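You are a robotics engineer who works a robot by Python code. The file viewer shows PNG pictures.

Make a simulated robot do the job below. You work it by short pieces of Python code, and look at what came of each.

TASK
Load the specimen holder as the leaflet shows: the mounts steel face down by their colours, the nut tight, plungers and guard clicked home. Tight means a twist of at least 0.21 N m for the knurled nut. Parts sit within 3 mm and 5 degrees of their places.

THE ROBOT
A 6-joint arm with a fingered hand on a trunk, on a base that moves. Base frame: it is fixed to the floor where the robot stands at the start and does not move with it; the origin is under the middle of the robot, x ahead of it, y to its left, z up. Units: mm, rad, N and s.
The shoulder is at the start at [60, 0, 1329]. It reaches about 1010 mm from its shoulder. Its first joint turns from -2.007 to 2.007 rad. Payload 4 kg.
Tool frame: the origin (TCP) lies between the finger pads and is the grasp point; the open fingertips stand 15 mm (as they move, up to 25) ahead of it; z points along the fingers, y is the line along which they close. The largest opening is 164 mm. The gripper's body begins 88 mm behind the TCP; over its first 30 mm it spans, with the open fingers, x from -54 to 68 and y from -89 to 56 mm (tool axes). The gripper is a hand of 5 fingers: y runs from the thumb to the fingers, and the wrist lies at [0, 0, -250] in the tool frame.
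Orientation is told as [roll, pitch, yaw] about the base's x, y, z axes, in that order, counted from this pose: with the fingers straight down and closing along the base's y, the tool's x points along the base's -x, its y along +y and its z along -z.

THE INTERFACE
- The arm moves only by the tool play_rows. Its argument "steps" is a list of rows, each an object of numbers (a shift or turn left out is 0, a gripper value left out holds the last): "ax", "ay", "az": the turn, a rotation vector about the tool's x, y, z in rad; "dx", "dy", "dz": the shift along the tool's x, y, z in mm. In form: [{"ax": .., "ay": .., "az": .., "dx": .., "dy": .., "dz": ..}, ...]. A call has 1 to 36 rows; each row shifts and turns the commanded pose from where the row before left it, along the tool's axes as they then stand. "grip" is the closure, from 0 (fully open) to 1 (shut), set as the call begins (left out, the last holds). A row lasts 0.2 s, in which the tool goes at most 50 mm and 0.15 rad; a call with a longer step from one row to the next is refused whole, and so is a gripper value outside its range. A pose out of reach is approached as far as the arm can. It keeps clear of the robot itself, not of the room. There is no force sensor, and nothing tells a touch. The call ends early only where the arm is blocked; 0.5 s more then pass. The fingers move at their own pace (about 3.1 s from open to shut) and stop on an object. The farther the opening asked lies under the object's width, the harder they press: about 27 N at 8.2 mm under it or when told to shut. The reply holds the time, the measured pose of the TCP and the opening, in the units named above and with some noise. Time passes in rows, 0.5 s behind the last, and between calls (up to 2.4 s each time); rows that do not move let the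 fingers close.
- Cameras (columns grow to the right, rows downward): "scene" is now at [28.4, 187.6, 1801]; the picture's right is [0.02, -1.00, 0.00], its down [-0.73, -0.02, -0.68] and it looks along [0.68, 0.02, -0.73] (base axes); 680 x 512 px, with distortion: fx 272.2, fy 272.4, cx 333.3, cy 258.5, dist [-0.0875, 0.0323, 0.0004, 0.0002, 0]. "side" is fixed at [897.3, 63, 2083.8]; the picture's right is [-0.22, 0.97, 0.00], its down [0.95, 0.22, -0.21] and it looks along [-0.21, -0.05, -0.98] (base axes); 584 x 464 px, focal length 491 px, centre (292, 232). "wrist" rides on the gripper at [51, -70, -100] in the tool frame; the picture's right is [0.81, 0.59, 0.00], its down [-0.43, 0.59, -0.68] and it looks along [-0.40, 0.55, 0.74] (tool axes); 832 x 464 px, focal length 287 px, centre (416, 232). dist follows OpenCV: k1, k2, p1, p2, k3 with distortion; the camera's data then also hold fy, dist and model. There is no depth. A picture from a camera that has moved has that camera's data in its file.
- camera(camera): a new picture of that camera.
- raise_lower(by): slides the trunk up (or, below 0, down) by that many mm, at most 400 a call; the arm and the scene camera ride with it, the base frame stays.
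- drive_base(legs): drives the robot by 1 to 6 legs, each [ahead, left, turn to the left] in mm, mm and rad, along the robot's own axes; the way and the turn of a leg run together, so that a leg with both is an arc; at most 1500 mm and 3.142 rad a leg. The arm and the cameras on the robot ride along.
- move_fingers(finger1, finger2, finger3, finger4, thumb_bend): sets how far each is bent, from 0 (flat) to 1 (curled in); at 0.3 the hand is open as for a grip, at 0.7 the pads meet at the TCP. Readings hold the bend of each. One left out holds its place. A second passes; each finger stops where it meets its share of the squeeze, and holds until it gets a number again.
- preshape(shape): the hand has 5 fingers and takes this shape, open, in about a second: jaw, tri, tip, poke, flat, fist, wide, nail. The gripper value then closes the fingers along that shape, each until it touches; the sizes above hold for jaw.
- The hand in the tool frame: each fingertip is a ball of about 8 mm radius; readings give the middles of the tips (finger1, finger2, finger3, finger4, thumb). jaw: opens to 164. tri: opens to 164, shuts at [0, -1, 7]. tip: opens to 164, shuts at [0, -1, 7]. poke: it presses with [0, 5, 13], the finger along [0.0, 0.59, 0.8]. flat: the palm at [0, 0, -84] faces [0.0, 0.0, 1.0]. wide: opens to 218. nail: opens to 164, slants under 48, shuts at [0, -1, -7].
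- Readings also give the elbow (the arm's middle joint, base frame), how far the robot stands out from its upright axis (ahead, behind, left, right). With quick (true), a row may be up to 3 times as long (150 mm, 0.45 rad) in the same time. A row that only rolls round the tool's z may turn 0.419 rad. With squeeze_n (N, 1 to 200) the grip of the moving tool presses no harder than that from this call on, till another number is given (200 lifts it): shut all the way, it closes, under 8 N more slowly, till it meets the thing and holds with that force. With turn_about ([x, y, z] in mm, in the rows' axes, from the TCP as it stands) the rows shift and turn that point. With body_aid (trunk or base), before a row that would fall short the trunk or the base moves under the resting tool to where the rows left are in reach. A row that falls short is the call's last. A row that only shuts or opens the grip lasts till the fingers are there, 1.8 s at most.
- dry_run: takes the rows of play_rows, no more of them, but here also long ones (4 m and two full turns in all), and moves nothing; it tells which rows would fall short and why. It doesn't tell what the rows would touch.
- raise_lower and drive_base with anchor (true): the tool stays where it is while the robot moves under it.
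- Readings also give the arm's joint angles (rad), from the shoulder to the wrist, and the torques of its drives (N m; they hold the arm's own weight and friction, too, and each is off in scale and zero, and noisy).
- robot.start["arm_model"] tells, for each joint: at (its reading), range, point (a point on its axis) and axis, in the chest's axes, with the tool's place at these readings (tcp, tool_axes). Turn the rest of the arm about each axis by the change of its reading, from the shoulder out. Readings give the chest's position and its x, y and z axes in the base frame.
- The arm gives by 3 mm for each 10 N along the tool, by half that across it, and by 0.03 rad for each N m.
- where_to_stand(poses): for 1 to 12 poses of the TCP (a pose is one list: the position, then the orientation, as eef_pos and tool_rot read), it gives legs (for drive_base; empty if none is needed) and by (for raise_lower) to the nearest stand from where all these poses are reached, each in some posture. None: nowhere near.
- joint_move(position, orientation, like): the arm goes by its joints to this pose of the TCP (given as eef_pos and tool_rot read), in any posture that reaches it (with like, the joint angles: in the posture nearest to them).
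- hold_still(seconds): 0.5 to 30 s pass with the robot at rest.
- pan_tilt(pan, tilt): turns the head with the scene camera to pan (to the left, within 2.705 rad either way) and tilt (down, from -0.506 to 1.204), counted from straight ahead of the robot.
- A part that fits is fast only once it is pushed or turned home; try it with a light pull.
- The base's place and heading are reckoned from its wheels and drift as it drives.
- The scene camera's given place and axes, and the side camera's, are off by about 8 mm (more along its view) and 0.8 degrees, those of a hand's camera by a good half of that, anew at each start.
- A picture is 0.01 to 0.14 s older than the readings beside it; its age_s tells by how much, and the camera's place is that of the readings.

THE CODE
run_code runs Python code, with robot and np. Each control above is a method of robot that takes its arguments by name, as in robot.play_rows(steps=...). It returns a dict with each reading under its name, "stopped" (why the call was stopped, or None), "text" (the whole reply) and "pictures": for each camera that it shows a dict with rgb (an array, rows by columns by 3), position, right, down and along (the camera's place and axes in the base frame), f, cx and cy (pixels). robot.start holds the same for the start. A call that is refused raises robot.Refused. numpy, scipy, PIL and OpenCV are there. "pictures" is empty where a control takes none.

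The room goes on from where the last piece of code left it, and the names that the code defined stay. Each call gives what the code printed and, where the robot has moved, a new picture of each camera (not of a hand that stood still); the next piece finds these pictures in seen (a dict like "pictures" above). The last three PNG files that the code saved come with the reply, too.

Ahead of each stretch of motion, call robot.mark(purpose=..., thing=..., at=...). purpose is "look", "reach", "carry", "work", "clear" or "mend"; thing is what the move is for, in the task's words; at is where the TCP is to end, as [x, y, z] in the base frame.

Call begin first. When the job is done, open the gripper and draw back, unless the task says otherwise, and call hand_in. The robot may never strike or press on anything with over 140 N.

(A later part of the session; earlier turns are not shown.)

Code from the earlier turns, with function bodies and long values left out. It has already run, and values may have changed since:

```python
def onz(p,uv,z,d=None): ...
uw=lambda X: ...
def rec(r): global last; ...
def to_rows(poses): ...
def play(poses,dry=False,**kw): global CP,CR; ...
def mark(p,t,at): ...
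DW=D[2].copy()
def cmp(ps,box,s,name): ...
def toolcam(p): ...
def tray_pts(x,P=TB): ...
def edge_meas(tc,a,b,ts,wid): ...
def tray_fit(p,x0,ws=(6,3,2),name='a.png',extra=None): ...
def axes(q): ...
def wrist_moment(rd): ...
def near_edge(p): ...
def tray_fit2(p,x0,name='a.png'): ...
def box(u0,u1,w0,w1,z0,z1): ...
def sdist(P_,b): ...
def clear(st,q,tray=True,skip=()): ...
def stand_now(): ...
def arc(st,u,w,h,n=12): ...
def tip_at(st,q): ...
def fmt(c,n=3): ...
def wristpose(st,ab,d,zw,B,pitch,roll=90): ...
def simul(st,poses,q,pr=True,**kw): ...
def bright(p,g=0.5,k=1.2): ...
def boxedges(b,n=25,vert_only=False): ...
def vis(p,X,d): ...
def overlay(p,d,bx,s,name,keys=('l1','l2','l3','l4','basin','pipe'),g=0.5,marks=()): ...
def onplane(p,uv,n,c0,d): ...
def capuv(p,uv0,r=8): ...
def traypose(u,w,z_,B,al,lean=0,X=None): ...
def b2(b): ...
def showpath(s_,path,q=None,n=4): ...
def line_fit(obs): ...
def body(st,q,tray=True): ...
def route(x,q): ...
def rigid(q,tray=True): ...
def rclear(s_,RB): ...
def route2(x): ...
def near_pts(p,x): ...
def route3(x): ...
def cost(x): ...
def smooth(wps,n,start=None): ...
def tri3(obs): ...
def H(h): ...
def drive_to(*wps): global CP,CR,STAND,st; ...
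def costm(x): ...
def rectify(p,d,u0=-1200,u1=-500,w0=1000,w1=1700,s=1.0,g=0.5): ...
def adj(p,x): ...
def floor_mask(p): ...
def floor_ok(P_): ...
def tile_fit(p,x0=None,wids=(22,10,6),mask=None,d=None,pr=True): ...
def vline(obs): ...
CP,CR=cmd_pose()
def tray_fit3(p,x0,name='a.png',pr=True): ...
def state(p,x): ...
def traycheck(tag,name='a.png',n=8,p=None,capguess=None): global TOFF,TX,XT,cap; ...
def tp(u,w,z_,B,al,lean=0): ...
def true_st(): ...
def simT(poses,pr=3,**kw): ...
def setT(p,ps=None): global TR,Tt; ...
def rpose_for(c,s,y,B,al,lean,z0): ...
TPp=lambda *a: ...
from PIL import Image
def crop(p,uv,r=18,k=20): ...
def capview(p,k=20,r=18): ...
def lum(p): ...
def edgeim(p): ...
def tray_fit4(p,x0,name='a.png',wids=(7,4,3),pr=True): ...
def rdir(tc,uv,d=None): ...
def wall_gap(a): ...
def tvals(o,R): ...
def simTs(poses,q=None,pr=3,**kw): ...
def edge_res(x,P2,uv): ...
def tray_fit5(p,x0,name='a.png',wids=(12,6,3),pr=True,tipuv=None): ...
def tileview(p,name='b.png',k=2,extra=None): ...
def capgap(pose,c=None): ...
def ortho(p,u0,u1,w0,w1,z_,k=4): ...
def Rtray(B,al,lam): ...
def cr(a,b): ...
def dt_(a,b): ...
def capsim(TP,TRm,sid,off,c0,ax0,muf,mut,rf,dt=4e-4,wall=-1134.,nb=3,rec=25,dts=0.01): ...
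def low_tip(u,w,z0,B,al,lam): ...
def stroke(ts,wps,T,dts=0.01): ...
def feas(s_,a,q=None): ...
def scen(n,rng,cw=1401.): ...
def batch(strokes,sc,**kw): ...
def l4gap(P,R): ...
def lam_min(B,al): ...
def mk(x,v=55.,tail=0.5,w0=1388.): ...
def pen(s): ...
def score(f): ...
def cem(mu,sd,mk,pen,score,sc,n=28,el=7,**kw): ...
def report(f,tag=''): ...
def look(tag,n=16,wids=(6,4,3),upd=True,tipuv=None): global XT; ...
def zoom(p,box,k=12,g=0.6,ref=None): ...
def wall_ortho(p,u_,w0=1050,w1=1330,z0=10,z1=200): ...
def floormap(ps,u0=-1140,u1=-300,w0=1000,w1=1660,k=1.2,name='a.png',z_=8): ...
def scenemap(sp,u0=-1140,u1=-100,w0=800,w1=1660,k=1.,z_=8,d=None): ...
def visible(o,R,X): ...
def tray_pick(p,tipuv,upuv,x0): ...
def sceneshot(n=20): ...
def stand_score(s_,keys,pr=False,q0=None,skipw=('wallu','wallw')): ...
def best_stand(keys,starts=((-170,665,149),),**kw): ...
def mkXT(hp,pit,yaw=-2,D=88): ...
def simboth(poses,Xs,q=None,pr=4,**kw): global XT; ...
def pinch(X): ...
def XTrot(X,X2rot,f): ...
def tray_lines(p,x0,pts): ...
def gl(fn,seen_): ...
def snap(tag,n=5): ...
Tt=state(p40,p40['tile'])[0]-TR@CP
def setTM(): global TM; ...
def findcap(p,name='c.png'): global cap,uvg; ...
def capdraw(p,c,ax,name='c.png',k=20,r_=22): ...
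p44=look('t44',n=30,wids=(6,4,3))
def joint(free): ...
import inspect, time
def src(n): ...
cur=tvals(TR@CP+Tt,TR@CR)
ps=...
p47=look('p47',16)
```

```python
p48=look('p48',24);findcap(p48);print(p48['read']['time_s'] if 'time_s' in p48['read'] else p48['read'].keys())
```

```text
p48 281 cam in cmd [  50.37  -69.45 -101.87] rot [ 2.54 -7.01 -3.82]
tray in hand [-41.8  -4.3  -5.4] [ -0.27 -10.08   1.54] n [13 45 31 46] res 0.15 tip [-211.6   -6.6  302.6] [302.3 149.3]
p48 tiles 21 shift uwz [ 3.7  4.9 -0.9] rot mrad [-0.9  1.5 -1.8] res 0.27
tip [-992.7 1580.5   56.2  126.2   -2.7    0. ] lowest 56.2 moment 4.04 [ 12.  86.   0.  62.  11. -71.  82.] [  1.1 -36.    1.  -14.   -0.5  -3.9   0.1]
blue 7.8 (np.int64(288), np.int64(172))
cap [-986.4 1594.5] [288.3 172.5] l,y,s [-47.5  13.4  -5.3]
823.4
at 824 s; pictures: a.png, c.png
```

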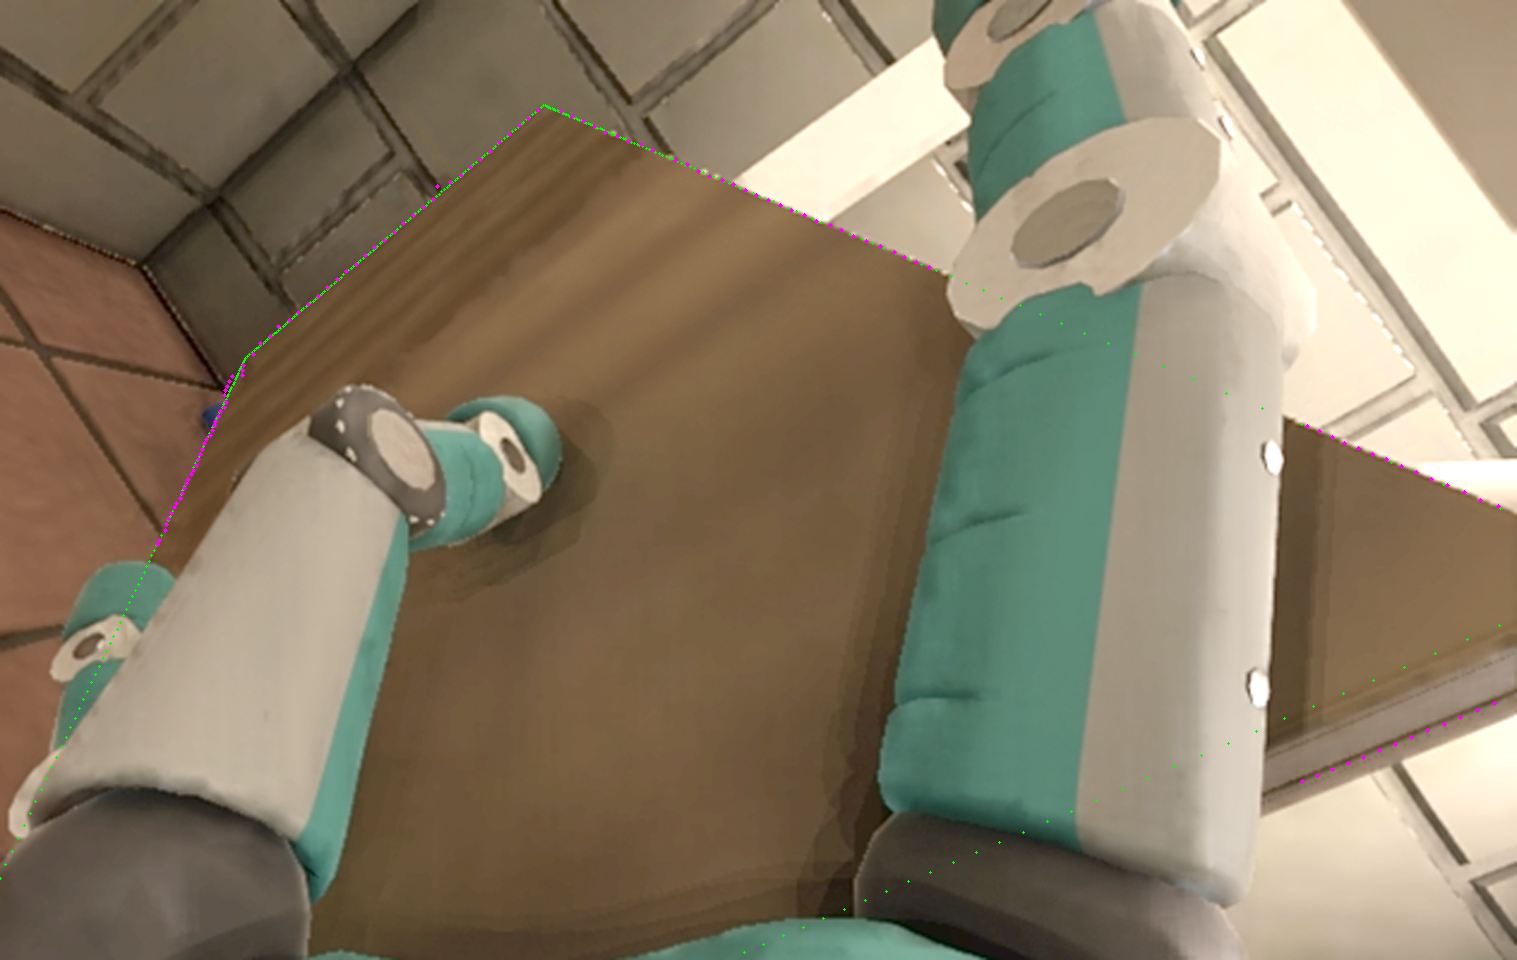

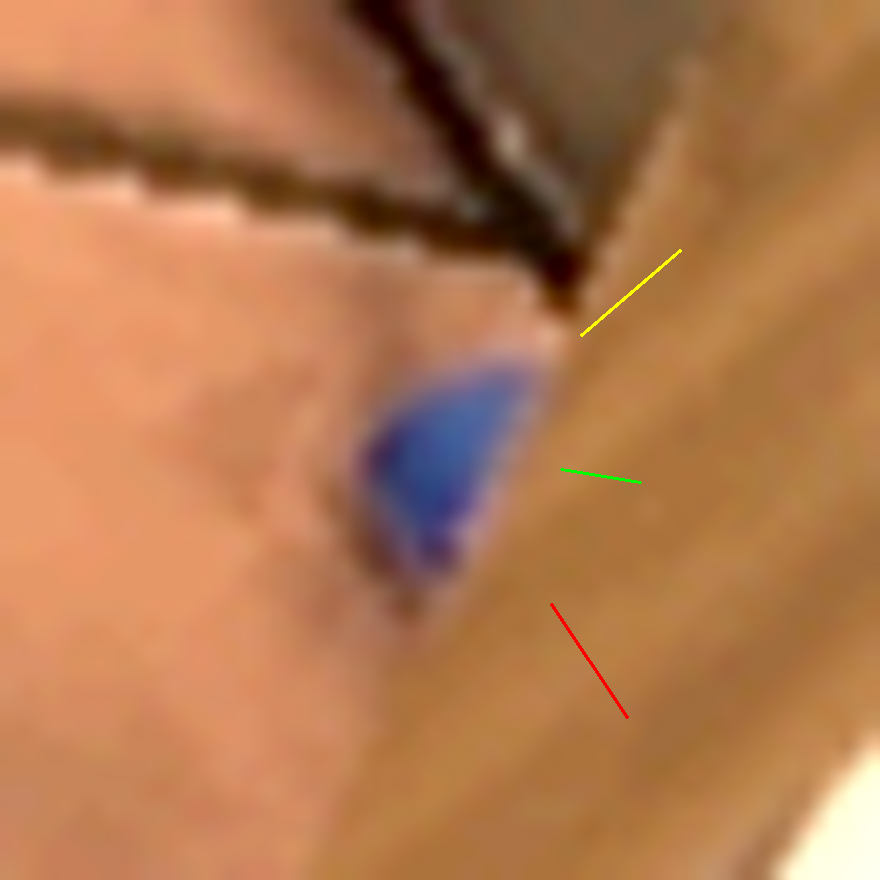

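```python
ims=[capdraw(p48,c,ax,None,k=14,r_=14) for c,ax in (((-983.5,1597),0),((-984,1600),0),((-983.5,1603),0),((-985,1598),15),((-985,1598),-15),((-982,1600),0))]
Image.fromarray(np.vstack([np.hstack(ims[:3]),np.hstack(ims[3:])])).save('a.png')
```

```text
at 824 s; pictures: a.png
```

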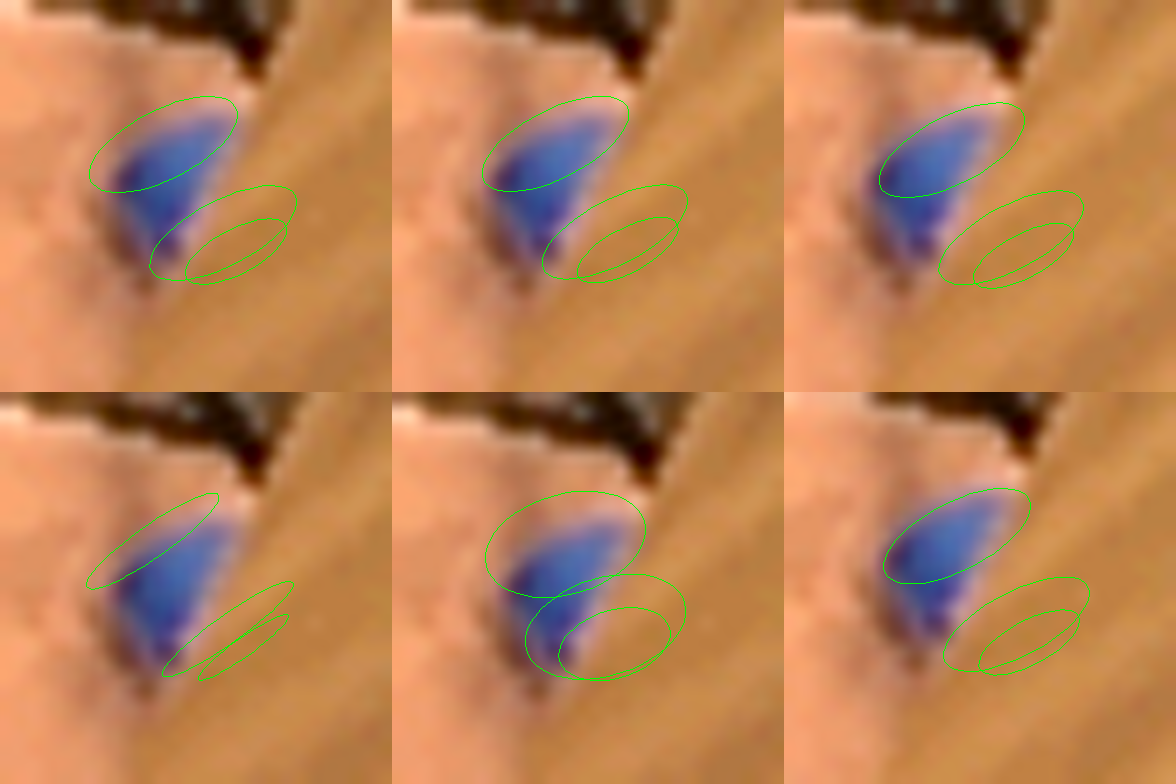

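```python
setT(p48,[p47,p48,p44]);ts_=true_st();print(ts_)
t0=time.time()
stands=[ts_,(-160,668,140,471.5),(-120,640,149,471.5),(-170,660,160,471.5),(-90,600,149,471.5),(-40,560,149,471.5),(-100,668,149,471.5),(-185,600,149,471.5),(-130,560,149,471.5),(-40,660,149,471.5)]
for tip in ((-972,1560),(-972,1510),(-972,1460),(-972,1410),(-972,1360),(-900,1400),(-880,1340),(-830,1300),(-780,1240),(-740,1200)):
    row=[]
    for B in range(120,166,5):
        sc=[stand_score(s_,[(*tip,4,B,1,0)]) for s_ in stands];k=int(np.argmax([a[0] for a in sc]))
        row.append('%d:%d(%d)'%(B,sc[k][0],k) if sc[k][0]>-5 else '%d:--'%B)
    print(tip,' '.join(row))
print(time.time()-t0)
```

```text
(np.float64(-145.96449863948902), np.float64(671.8501511873981), np.float64(148.92312169910457), np.float64(471.9))
(-972, 1560) 120:-- 125:13(4) 130:10(0) 135:0(0) 140:-- 145:-- 150:-- 155:-- 160:-- 165:--
(-972, 1510) 120:-- 125:-3(9) 130:24(4) 135:25(2) 140:19(2) 145:11(7) 150:-- 155:-- 160:-- 165:--
(-972, 1460) 120:-- 125:-- 130:-2(6) 135:40(5) 140:55(4) 145:31(8) 150:-4(7) 155:-- 160:-- 165:--
(-972, 1410) 120:-- 125:-- 130:-- 135:9(5) 140:54(5) 145:46(5) 150:15(8) 155:-- 160:-- 165:--
(-972, 1360) 120:-- 125:-- 130:-- 135:-- 140:14(5) 145:58(5) 150:33(5) 155:0(8) 160:-- 165:--
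(-900, 1400) 120:-- 125:-- 130:-- 135:34(5) 140:36(5) 145:-- 150:-- 155:-- 160:-4(9) 165:7(4)
(-880, 1340) 120:-- 125:-- 130:-- 135:-- 140:-- 145:-4(5) 150:-- 155:-- 160:-- 165:6(5)
(-830, 1300) 120:-- 125:-- 130:-- 135:-- 140:-- 145:-- 150:-- 155:-- 160:-- 165:--
(-780, 1240) 120:-- 125:-- 130:-- 135:-- 140:-- 145:-- 150:-- 155:-- 160:-- 165:--
(-740, 1200) 120:-- 125:-- 130:-- 135:-- 140:-- 145:-- 150:-- 155:-- 160:-- 165:--
36.482779026031494
at 824 s; pictures: none, as the robot has not moved
```

```python
cap=np.array([-981.5,1597.]);setT(p48)
cur=tvals(TR@CP+Tt,TR@CR);print(cur)
def tip_for(c,s,y,B):
    b=np.radians(B);return np.array(c)+s*np.array([np.cos(b),np.sin(b)])-y*np.array([np.sin(b),-np.cos(b)])
for B in (122.5,123.5,124.5):
    t_=tip_for(cap,30,6.5,B);print(B,t_)
    hov=(*t_,27,B,-1.0,0.5)
    ps=smooth([tp(*hov)],5);qh=simTs(ps,pr=4,skip=(('tray','wallw'),))
    keys=[(t_[0],t_[1],14.5,B,-1,0.5),(t_[0]+6,t_[1]-24,14.5,B+1.5,-1,0.5),(t_[0]+16,t_[1]-66,27,B+4.5,-1,0.5),(t_[0]+20,t_[1]-85,50,B+7,-1,0.5)]
    simTs([tp(*k) for k in keys],q=qh,pr=1,skip=(('tray','wallw'),))
```

```text
[-992.72 1580.48   56.18  126.22   -2.69    0.04]
122.5 [-1003.1   1618.81]
0 [-994. 1584.   53.] [ 11.  86.  60.  12. -70.  82.]  tray-l4 10 elbow-rear 18 fore0-rear 18
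4 [-1003.  1619.    27.] [ 10.  95.  42.  18. -60.  77.]  fore0-rear 10 tray-l4 15 elbow-rear 18
worst (8.716771033773838, 'tray', 'l4')
0 [-1003.  1619.    15.] [ 10.  98.  39.  18. -60.  76.]  fore0-rear 11 tray-l4 15 elbow-rear 21
1 [-997. 1595.   15.] [ 10.  93.  50.  16. -65.  79.]  tray-l4 10 fore0-rear 11 elbow-rear 17
2 [-987. 1553.   27.] [ 11.  85.  66.  11. -73.  83.]  fore0-rear 15 elbow-rear 15 base-lefth 26
3 [-983. 1534.   50.] [ 12.  79.  75.   7. -76.  86.]  elbow-rear 23 fore0-rear 25 base-lefth 26
worst (10.889799677054633, 'tray', 'l4')
123.5 [-1003.48  1618.43]
0 [-994. 1584.   53.] [ 11.  86.  61.  12. -70.  82.]  tray-l4 10 elbow-rear 19 fore0-rear 19
4 [-1003.  1618.    27.] [ 11.  95.  44.  16. -61.  78.]  tray-l4 13 fore0-rear 16 elbow-rear 21
worst (7.408536968082862, 'tray', 'l4')
0 [-1003.  1618.    15.] [ 11.  97.  40.  16. -60.  78.]  tray-l4 13 fore0-rear 17 elbow-rear 24
1 [-997. 1594.   15.] [ 11.  93.  51.  13. -65.  81.]  tray-l4 8 fore0-rear 17 elbow-rear 20
2 [-987. 1552.   27.] [ 12.  85.  67.   9. -73.  84.]  elbow-rear 20 fore0-rear 21 base-lefth 26
3 [-983. 1533.   50.] [ 13.  79.  75.   5. -76.  87.]  base-lefth 26 elbow-rear 28 base-left 30
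worst (8.637472533259354, 'tray', 'l4')
124.5 [-1003.85  1618.04]
0 [-994. 1584.   53.] [ 11.  86.  61.  11. -70.  82.]  tray-l4 10 elbow-rear 19 fore0-rear 20
4 [-1004.  1618.    27.] [ 12.  94.  45.  14. -61.  80.]  tray-l4 11 fore0-rear 22 elbow-rear 24
worst (6.159243096521342, 'tray', 'l4')
0 [-1004.  1618.    15.] [ 12.  97.  41.  14. -60.  80.]  tray-l4 11 fore0-rear 22 base-lefth 26
1 [-998. 1594.   15.] [ 12.  92.  52.  11. -66.  82.]  tray-l4 6 fore0-rear 23 elbow-rear 24
2 [-988. 1552.   27.] [ 13.  85.  67.   7. -73.  85.]  elbow-rear 25 tray-l4 26 base-lefth 26
3 [-984. 1533.   50.] [ 14.  79.  76.   3. -76.  88.]  base-lefth 26 base-left 30 tray-l4 30
worst (6.384140770582393, 'tray', 'l4')
at 824 s; pictures: none, as the robot has not moved
```

```python
t_=tip_for(cap,30,6.5,123);hov=(*t_,27,123,-1.0,0.5)
ps=smooth([tp(*hov)],5);mark('mend','guard cap',ps[-1][0]);play(ps)
p49=look('p49',16);findcap(p49)
v=p49['tv'];print('cap l,y,s',Rtray(*v[3:]).T@(np.r_[-981.5,1597,17.9]-v[:3]))
```

```text
t 825.1 cmd [-1335.42   819.26   179.45] err [-0.08 -0.66 -2.25] rot err mrad [-0.39 -0.92  4.12] w 6.1
p49 282 cam in cmd [  51.04  -71.66 -100.85] rot [ 4.84 -2.88  0.12]
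tray in hand [-42.7  -5.2  -5.2] [ -0.57 -10.12   1.28] n [ 5 46 31 43] res 0.22 tip [-212.7   -5.3  302.6] [302.6 150.3]
p49 tiles 18 shift uwz [ 6.3  4.7 -1.4] rot mrad [-1.1  1.5 -3.5] res 0.19
tip [-1003.8  1618.7    28.2   122.8    -1.2     0.5] lowest 28.1 moment 4.14 [ 11.  95.   0.  42.  17. -61.  78.] [  1.8 -36.4   0.9 -15.2  -0.8  -4.    0.2]
blue 7.0 (np.int64(291), np.int64(166))
cap [-987.  1597.2] [291.7 166.3] l,y,s [-18.6   2.7  27.6]
cap l,y,s [-9.6   7.1  30.54]
at 825 s; pictures: scene, wrist, side, a.png, c.png
```

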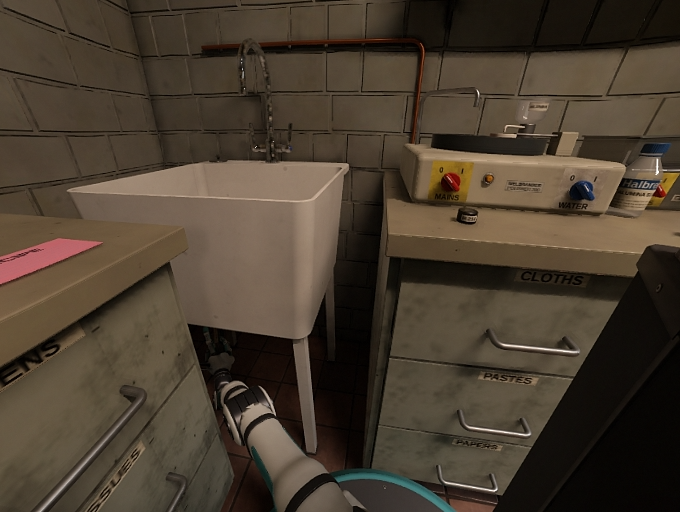

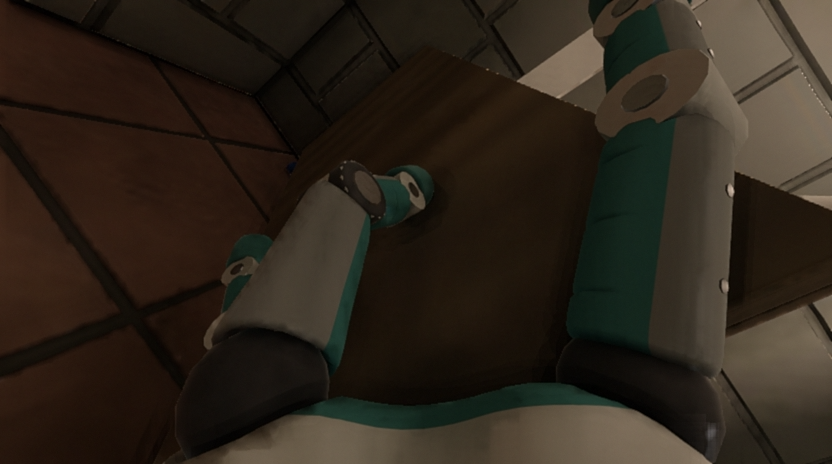

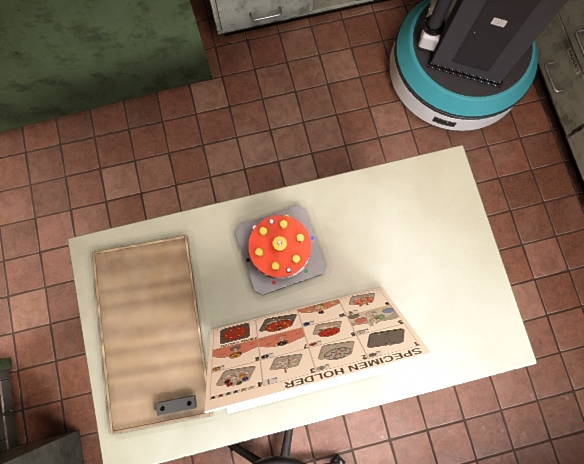

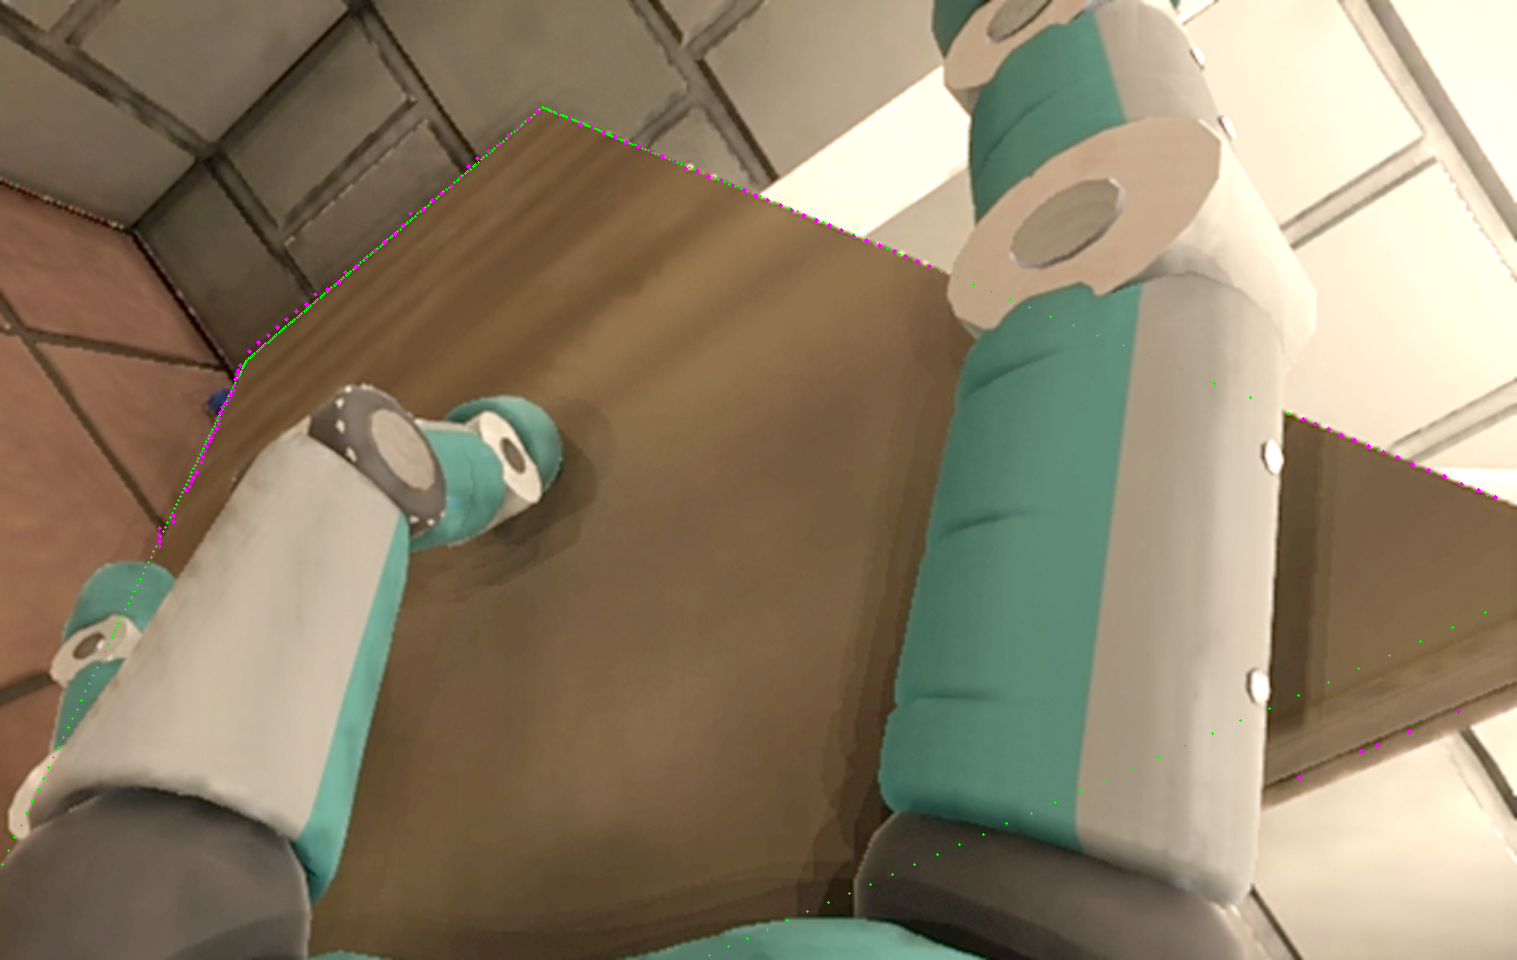

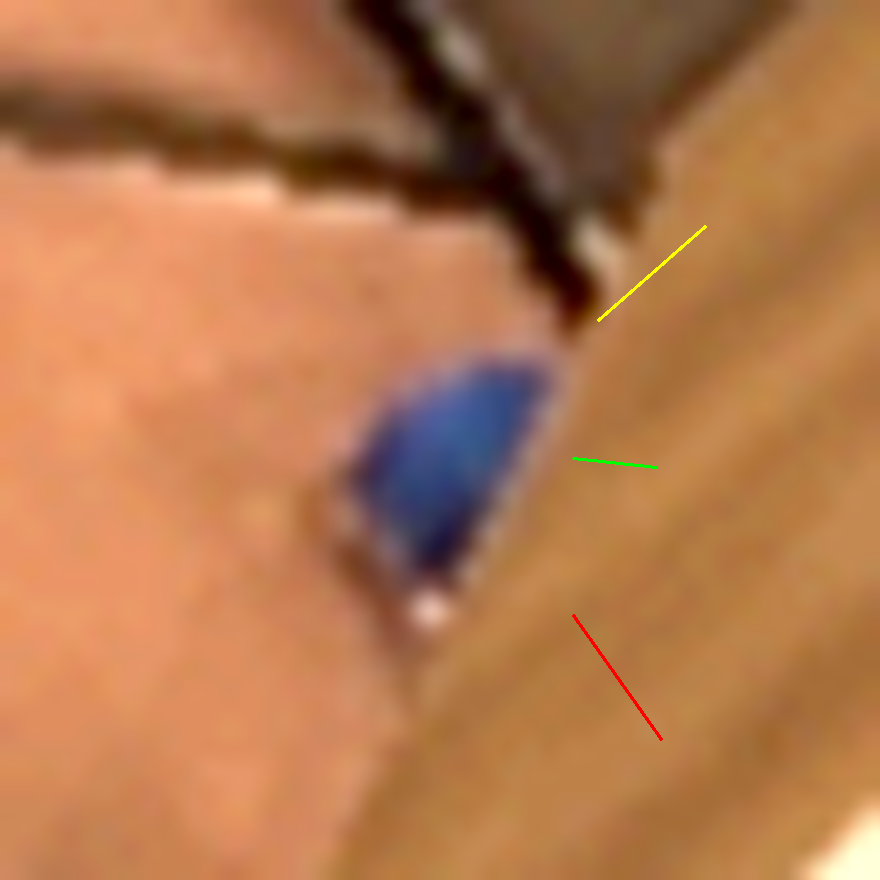

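```python
setT(p49)
im0=capdraw(p49,(-981.5,1597),0,None,k=14,r_=16)
v=p49['tv'];lo=(v[0],v[1],14.8,v[3],v[4],v[5])
ps=smooth([tp(*lo)],4);play(ps)
p50=look('p50',16,upd=False)
Image.fromarray(np.hstack([im0,capdraw(p50,(-981.5,1597),0,None,k=14,r_=16)])).save('c.png')
```

```text
t 827.3 cmd [-1335.45   819.29   166.06] err [-0.95 -0.99 -0.46] rot err mrad [ 0.36  3.4  -1.7 ] w 6.1
p50 283 cam in cmd [  51.57  -70.54 -100.12] rot [-4.1  -0.06  1.68]
tray in hand [-40.9  -4.6  -5. ] [ -0.28 -10.08   2.23] n [13 46 31 43] res 0.2 tip [-210.6   -8.6  302.9] [301.7 147.8]
p50 tiles 17 shift uwz [ 4.4  3.8 -1. ] rot mrad [-0.7  1.6 -2.7] res 0.12
tip [-1005.6  1618.6    19.1   122.7    -1.4     1.6] lowest 18.8 moment 3.36 [ 10.  98.   0.  38.  17. -60.  77.] [  1.4 -34.2   1.  -14.1  -0.5  -3.2   0. ]
at 827 s; pictures: scene, wrist, side, a.png, c.png
```

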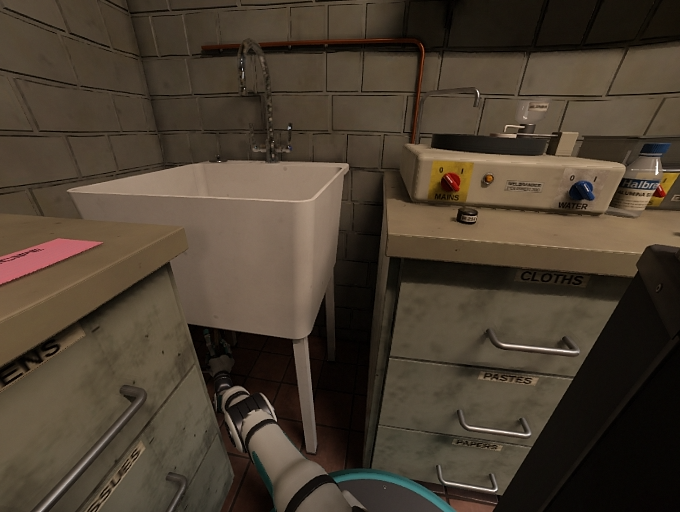

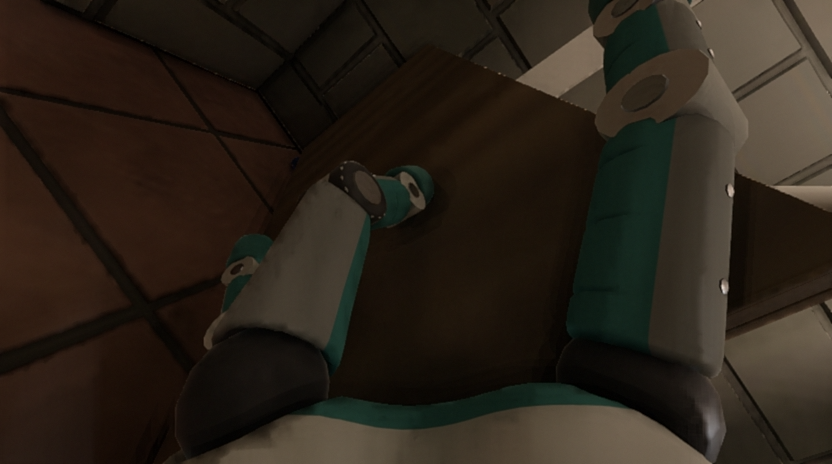

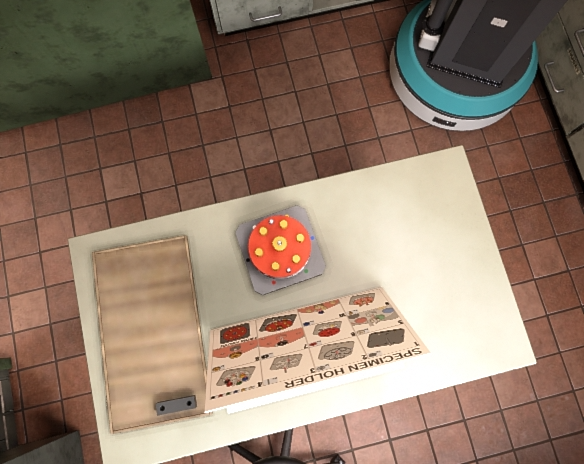

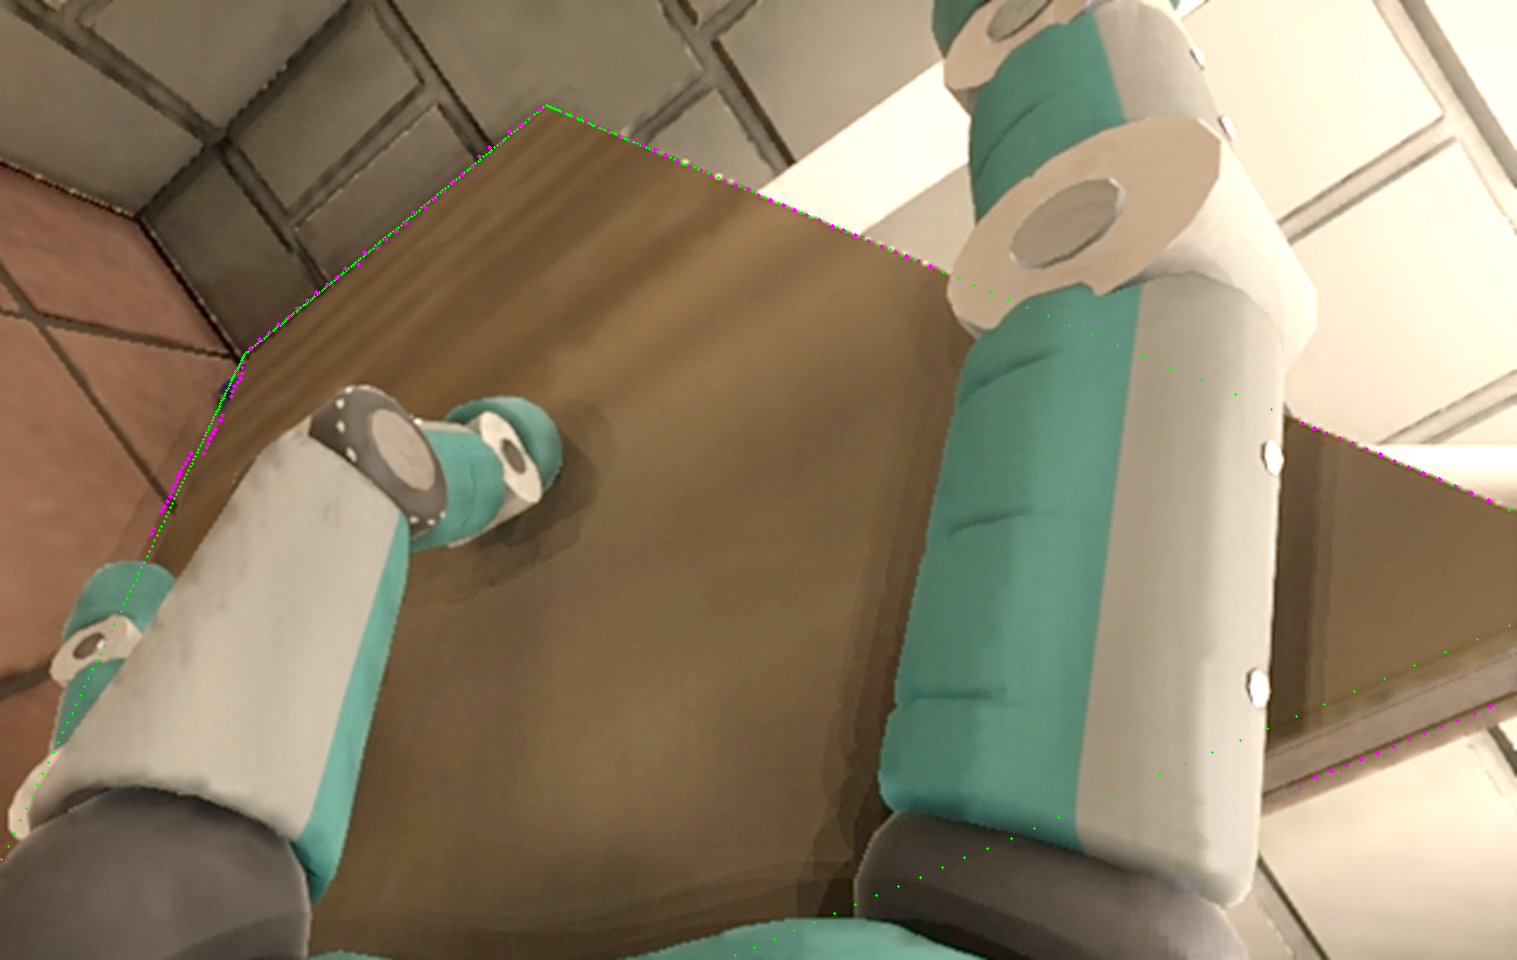

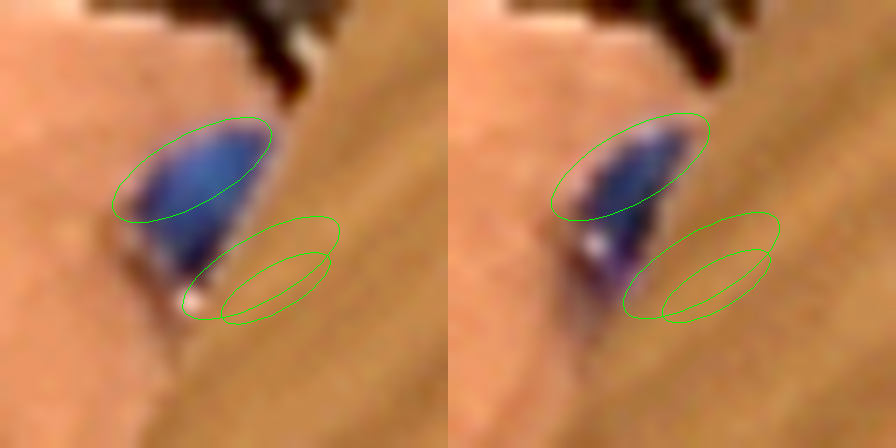

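```python
cur=tvals(TR@CP+Tt,TR@CR);print(cur)
keys=[cur+[10,-32,0,2.0,0,0],cur+[22,-76,14,5.0,0,0],cur+[28,-104,36,8,-0.5,0],cur+[30,-112,46,9,-1,0]]
ps=[tp(*k) for k in keys]
simTs([(CP,CR)]+ps,pr=1,skip=(('tray','wallw'),))
rows=to_rows(ps);print([ {k:round(v,3) for k,v in r.items()} for r in rows],[np.linalg.norm([r['dx'],r['dy'],r['dz']]) for r in rows])
play(ps,dry=True)
```

```text
[-1003.82  1618.71    14.8    122.77    -1.18     0.51]
0 [-1004.  1619.    15.] [ 11.  98.  38.  17. -59.  77.]  fore0-rear 15 tray-l4 15 elbow-rear 25
1 [-994. 1587.   15.] [ 11.  92.  53.  14. -67.  81.]  tray-l4 10 fore0-rear 16 elbow-rear 20
2 [-982. 1543.   29.] [ 11.  84.  70.  10. -75.  85.]  fore0-rear 19 elbow-rear 20 base-lefth 25
3 [-976. 1515.   51.] [ 13.  78.  79.   5. -79.  87.]  base-lefth 25 elbow-rear 28 tray-l4 28
4 [-974. 1507.   60.] [ 13.  77.  82.   3. -81.  88.] UNREACH 0.5 base-lefth 25 base-left 30 tray-l4 30
worst (10.740115344026655, 'tray', 'l4')
[{'dx': 6.219, 'dy': 2.651, 'dz': -31.323, 'ax': 0.034, 'ay': 0.001, 'az': 0.007}, {'dx': 21.973, 'dy': 2.348, 'dz': -38.686, 'ax': 0.051, 'ay': 0.001, 'az': 0.01}, {'dx': 23.764, 'dy': 5.436, 'dz': -22.147, 'ax': 0.051, 'ay': 0.009, 'az': 0.01}, {'dx': 8.587, 'dy': 2.278, 'dz': -6.883, 'ax': 0.017, 'ay': 0.009, 'az': 0.004}] [np.float64(32.04472848929038), np.float64(44.55234328147779), np.float64(32.93577026332011), np.float64(11.238539530569081)]
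4 every row is in reach
at 827 s; pictures: scene, wrist, side
```

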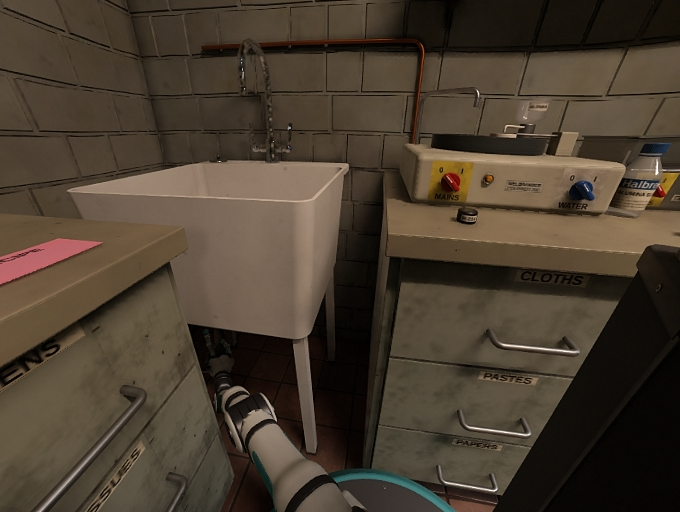

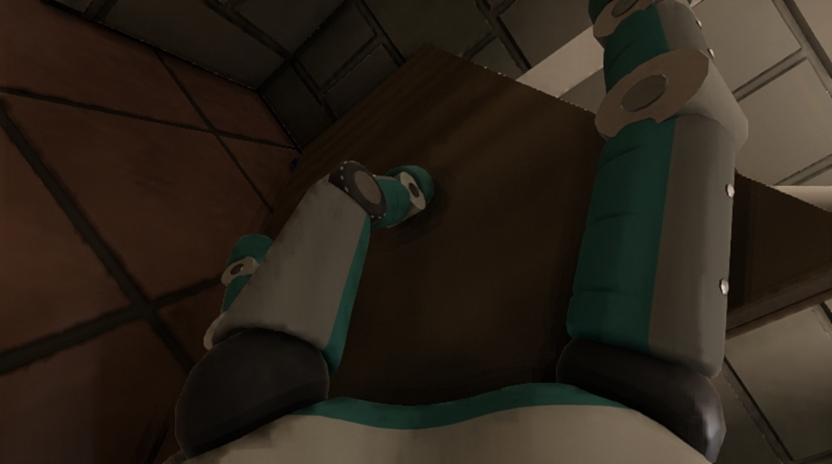

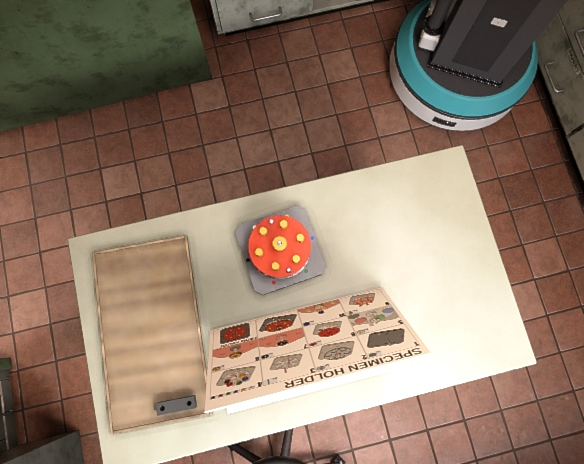

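```python
keys=[cur+[10,-32,0,2.0,0,0],cur+[22,-76,14,5.0,0,0],cur+[26,-94,33,7,0.5,0]]
ps=[tp(*k) for k in keys]
simTs(ps,pr=1,skip=(('tray','wallw'),))
mark('mend','guard cap',ps[-1][0]);play(ps)
p51=look('p51',16);findcap(p51);tileview(p51)
```

```text
0 [-994. 1587.   15.] [ 11.  92.  53.  14. -67.  81.]  tray-l4 10 fore0-rear 16 elbow-rear 20
1 [-982. 1543.   29.] [ 11.  84.  70.  10. -75.  85.]  fore0-rear 19 elbow-rear 20 base-lefth 25
2 [-978. 1525.   48.] [ 12.  78.  78.   6. -77.  86.]  base-lefth 25 elbow-rear 25 fore0-rear 26
worst (10.740115344026641, 'tray', 'l4')
t 828.5 cmd [-1252.91   784.69   201.75] err [-1.49 -1.19 -3.35] rot err mrad [ 1.02 -5.27 -0.44] w 6.1
p51 284 cam in cmd [ 49.43 -72.13 -99.6 ] rot [ 1.02 -7.51 -1.08]
tray in hand [-42.3  -3.8  -5.1] [ -0.71 -10.52   0.8 ] n [13 46 30 35] res 0.18 tip [-214.3   -1.9  301.5] [303.5 152.9]
p51 tiles 22 shift uwz [ 4.8  4.9 -0.6] rot mrad [-1.3  1.9 -3.1] res 0.28
tip [-975.5 1527.5   43.2  129.4   -0.     0. ] lowest 43.2 moment 3.86 [ 12.  78.   0.  77.   6. -76.  86.] [  0.9 -34.1   0.5 -12.1  -0.3  -3.8   0. ]
blue -0.1 (np.int64(297), np.int64(163))
at 829 s; pictures: scene, wrist, side, a.png, b.png
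```

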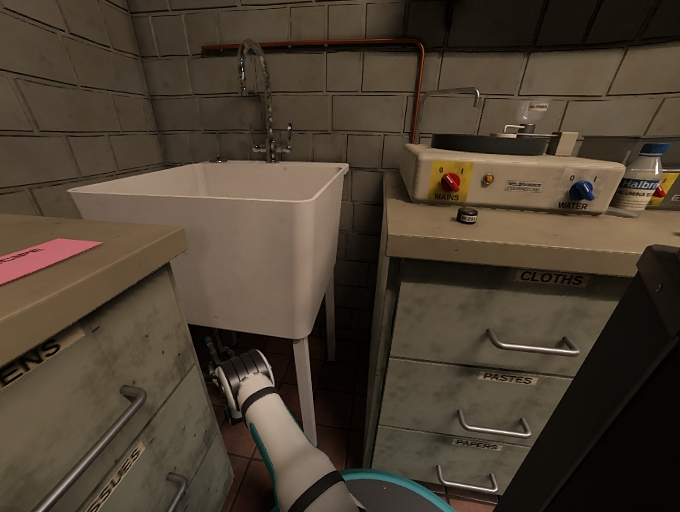

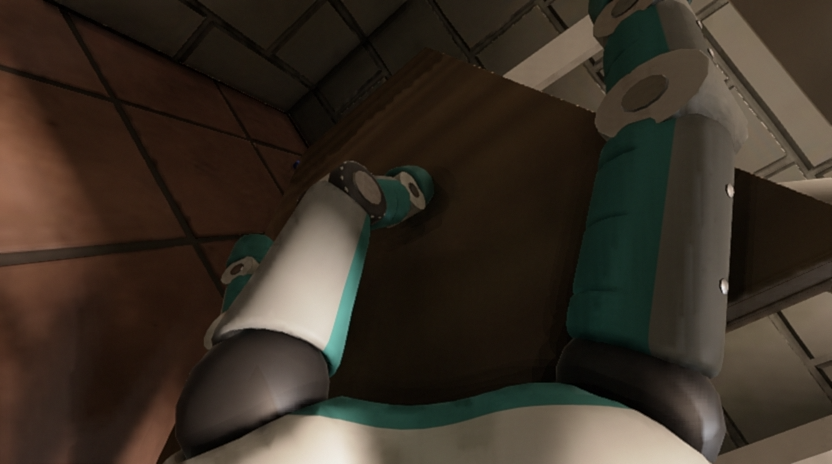

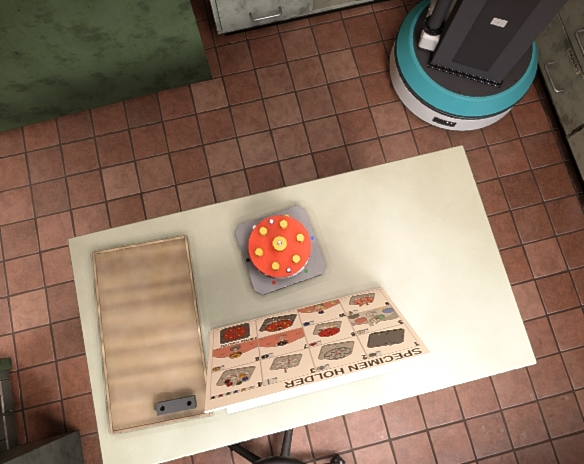

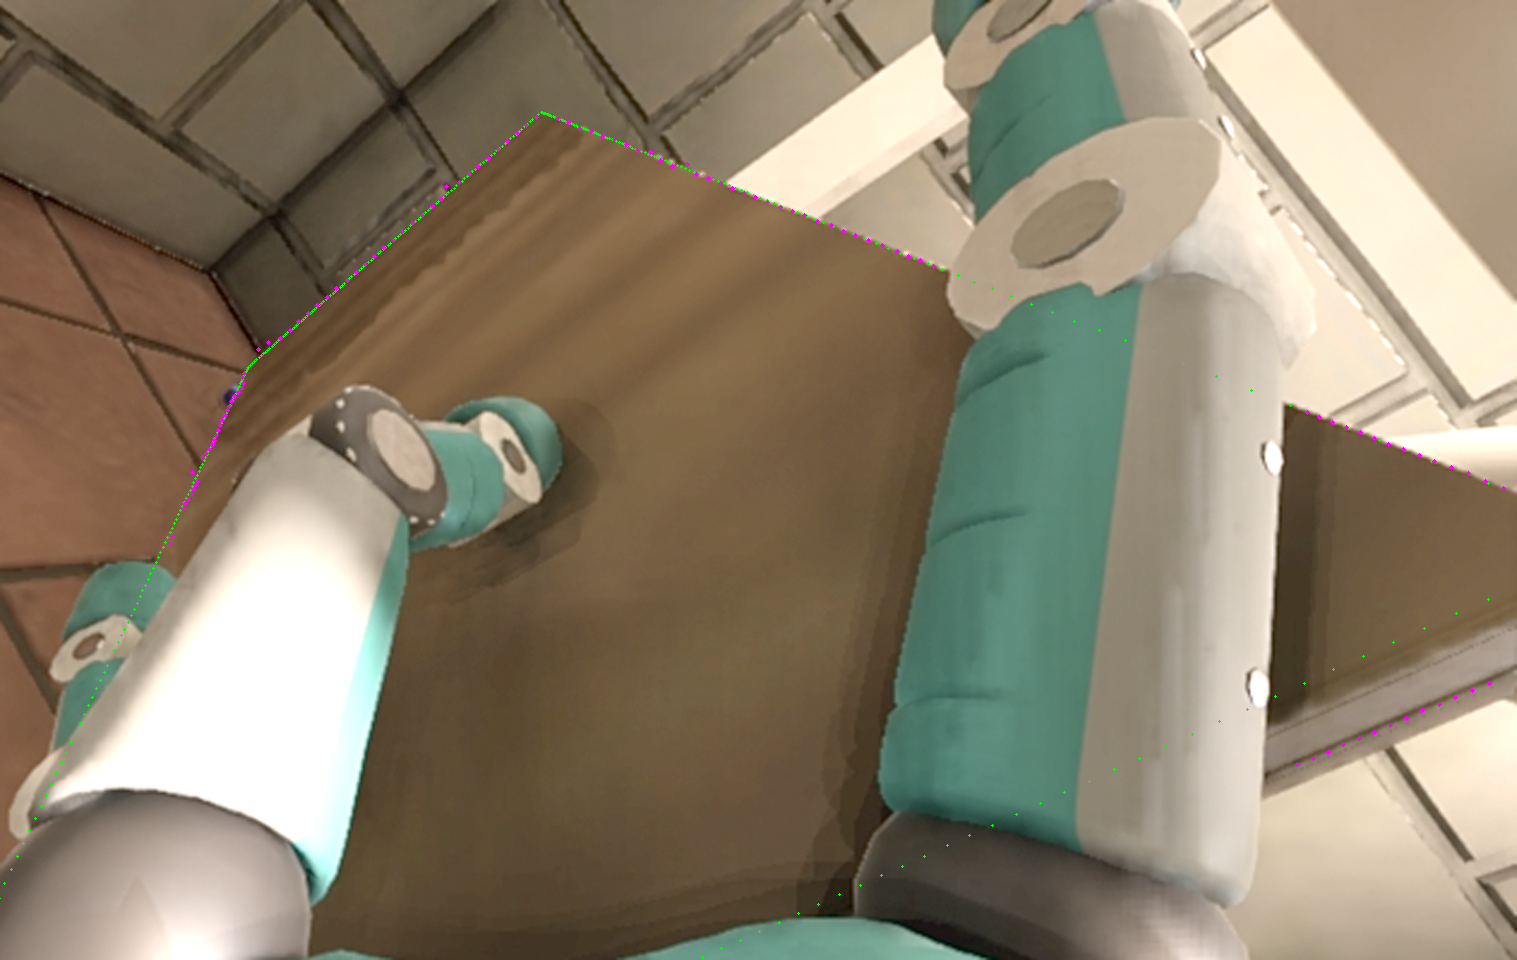

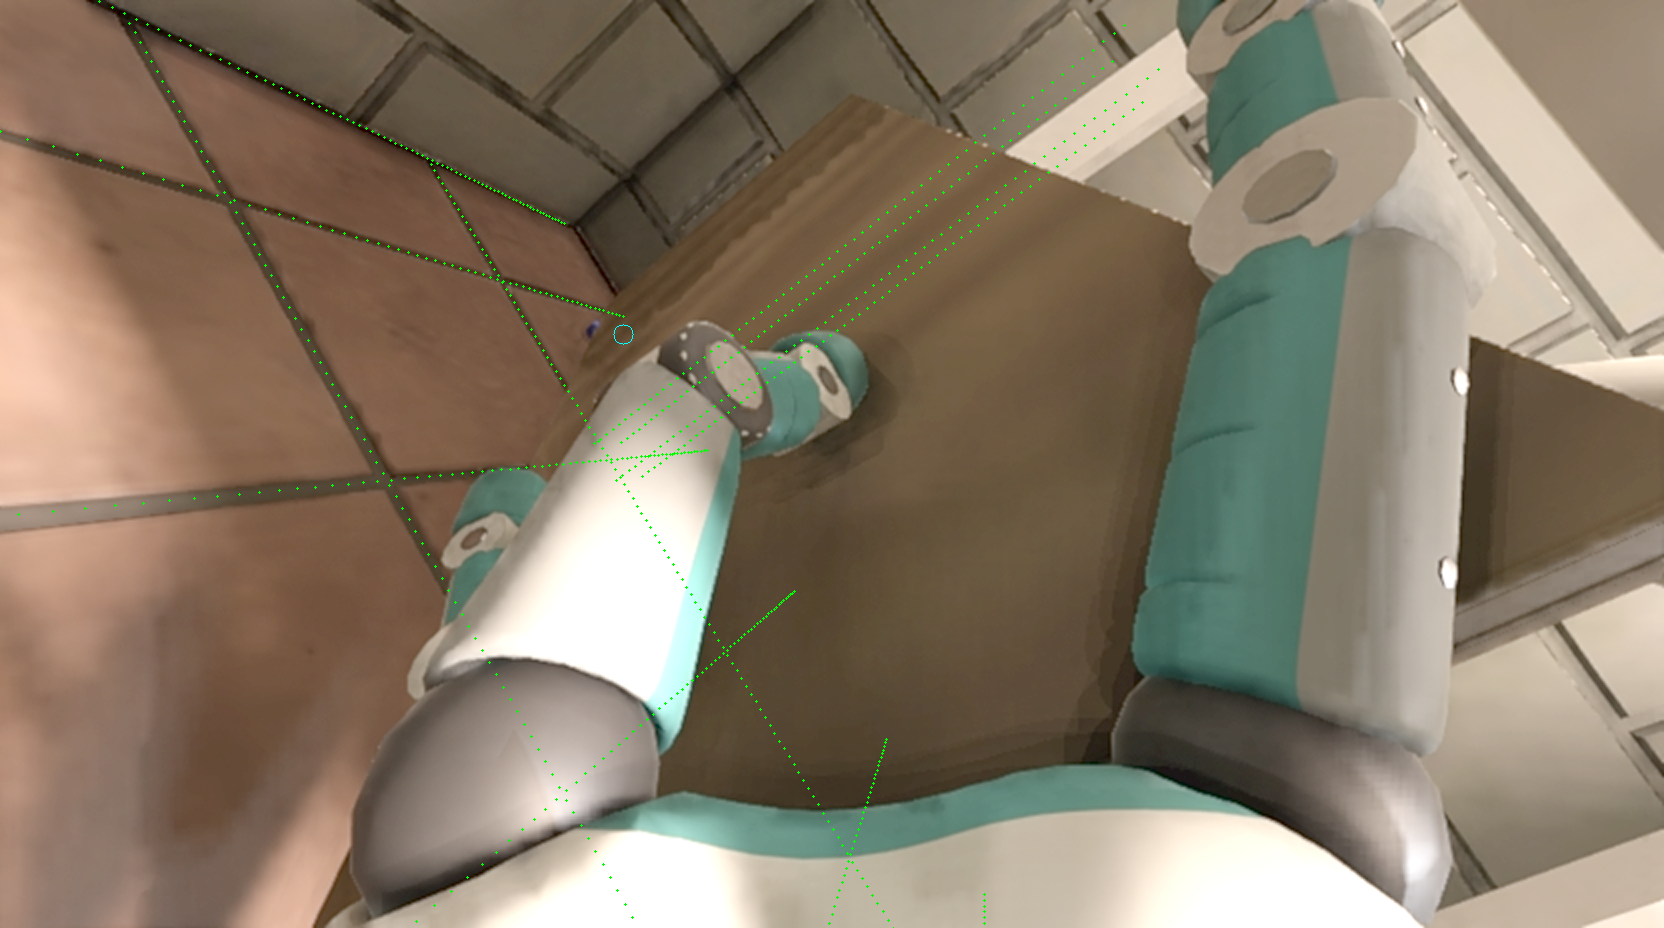

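```python
p52=look('p52',24)
qa=adj(p52,p52['tile'])
print(uw(onz(qa,np.array([297.5,164.5]),8.95,DW)))
c_=uw(onz(qa,np.array([298.5,165]),8.95,DW))[:2]
ims=[capdraw(p52,c,ax,None,k=14,r_=14) for c,ax in ((c_,0),(c_+[3,0],0),(c_+[3,3],0),(c_+[2,2],30),(c_+[2,2],-30),(c_+[5,5],0))];print(c_)
Image.fromarray(np.vstack([np.hstack(ims[:3]),np.hstack(ims[3:])])).save('a.png')
```

```text
p52 285 cam in cmd [ 49.43 -72.12 -99.6 ] rot [ 1.01 -7.5  -1.09]
tray in hand [-42.3  -3.9  -5.1] [ -0.73 -10.5    0.77] n [13 46 30 33] res 0.18 tip [-214.3   -1.8  301.6] [303.6 153. ]
p52 tiles 22 shift uwz [ 5.1  4.9 -0.5] rot mrad [-1.4  2.  -2.7] res 0.28
tip [-975.2 1527.5   43.3  129.4   -0.1   -0. ] lowest 43.3 moment 3.86 [ 12.  78.   0.  77.   6. -76.  86.] [  0.9 -34.1   0.5 -12.1  -0.3  -3.8   0. ]
[-985.02 1557.58    8.95]
[-984.41 1559.65]
at 829 s; pictures: a.png
```

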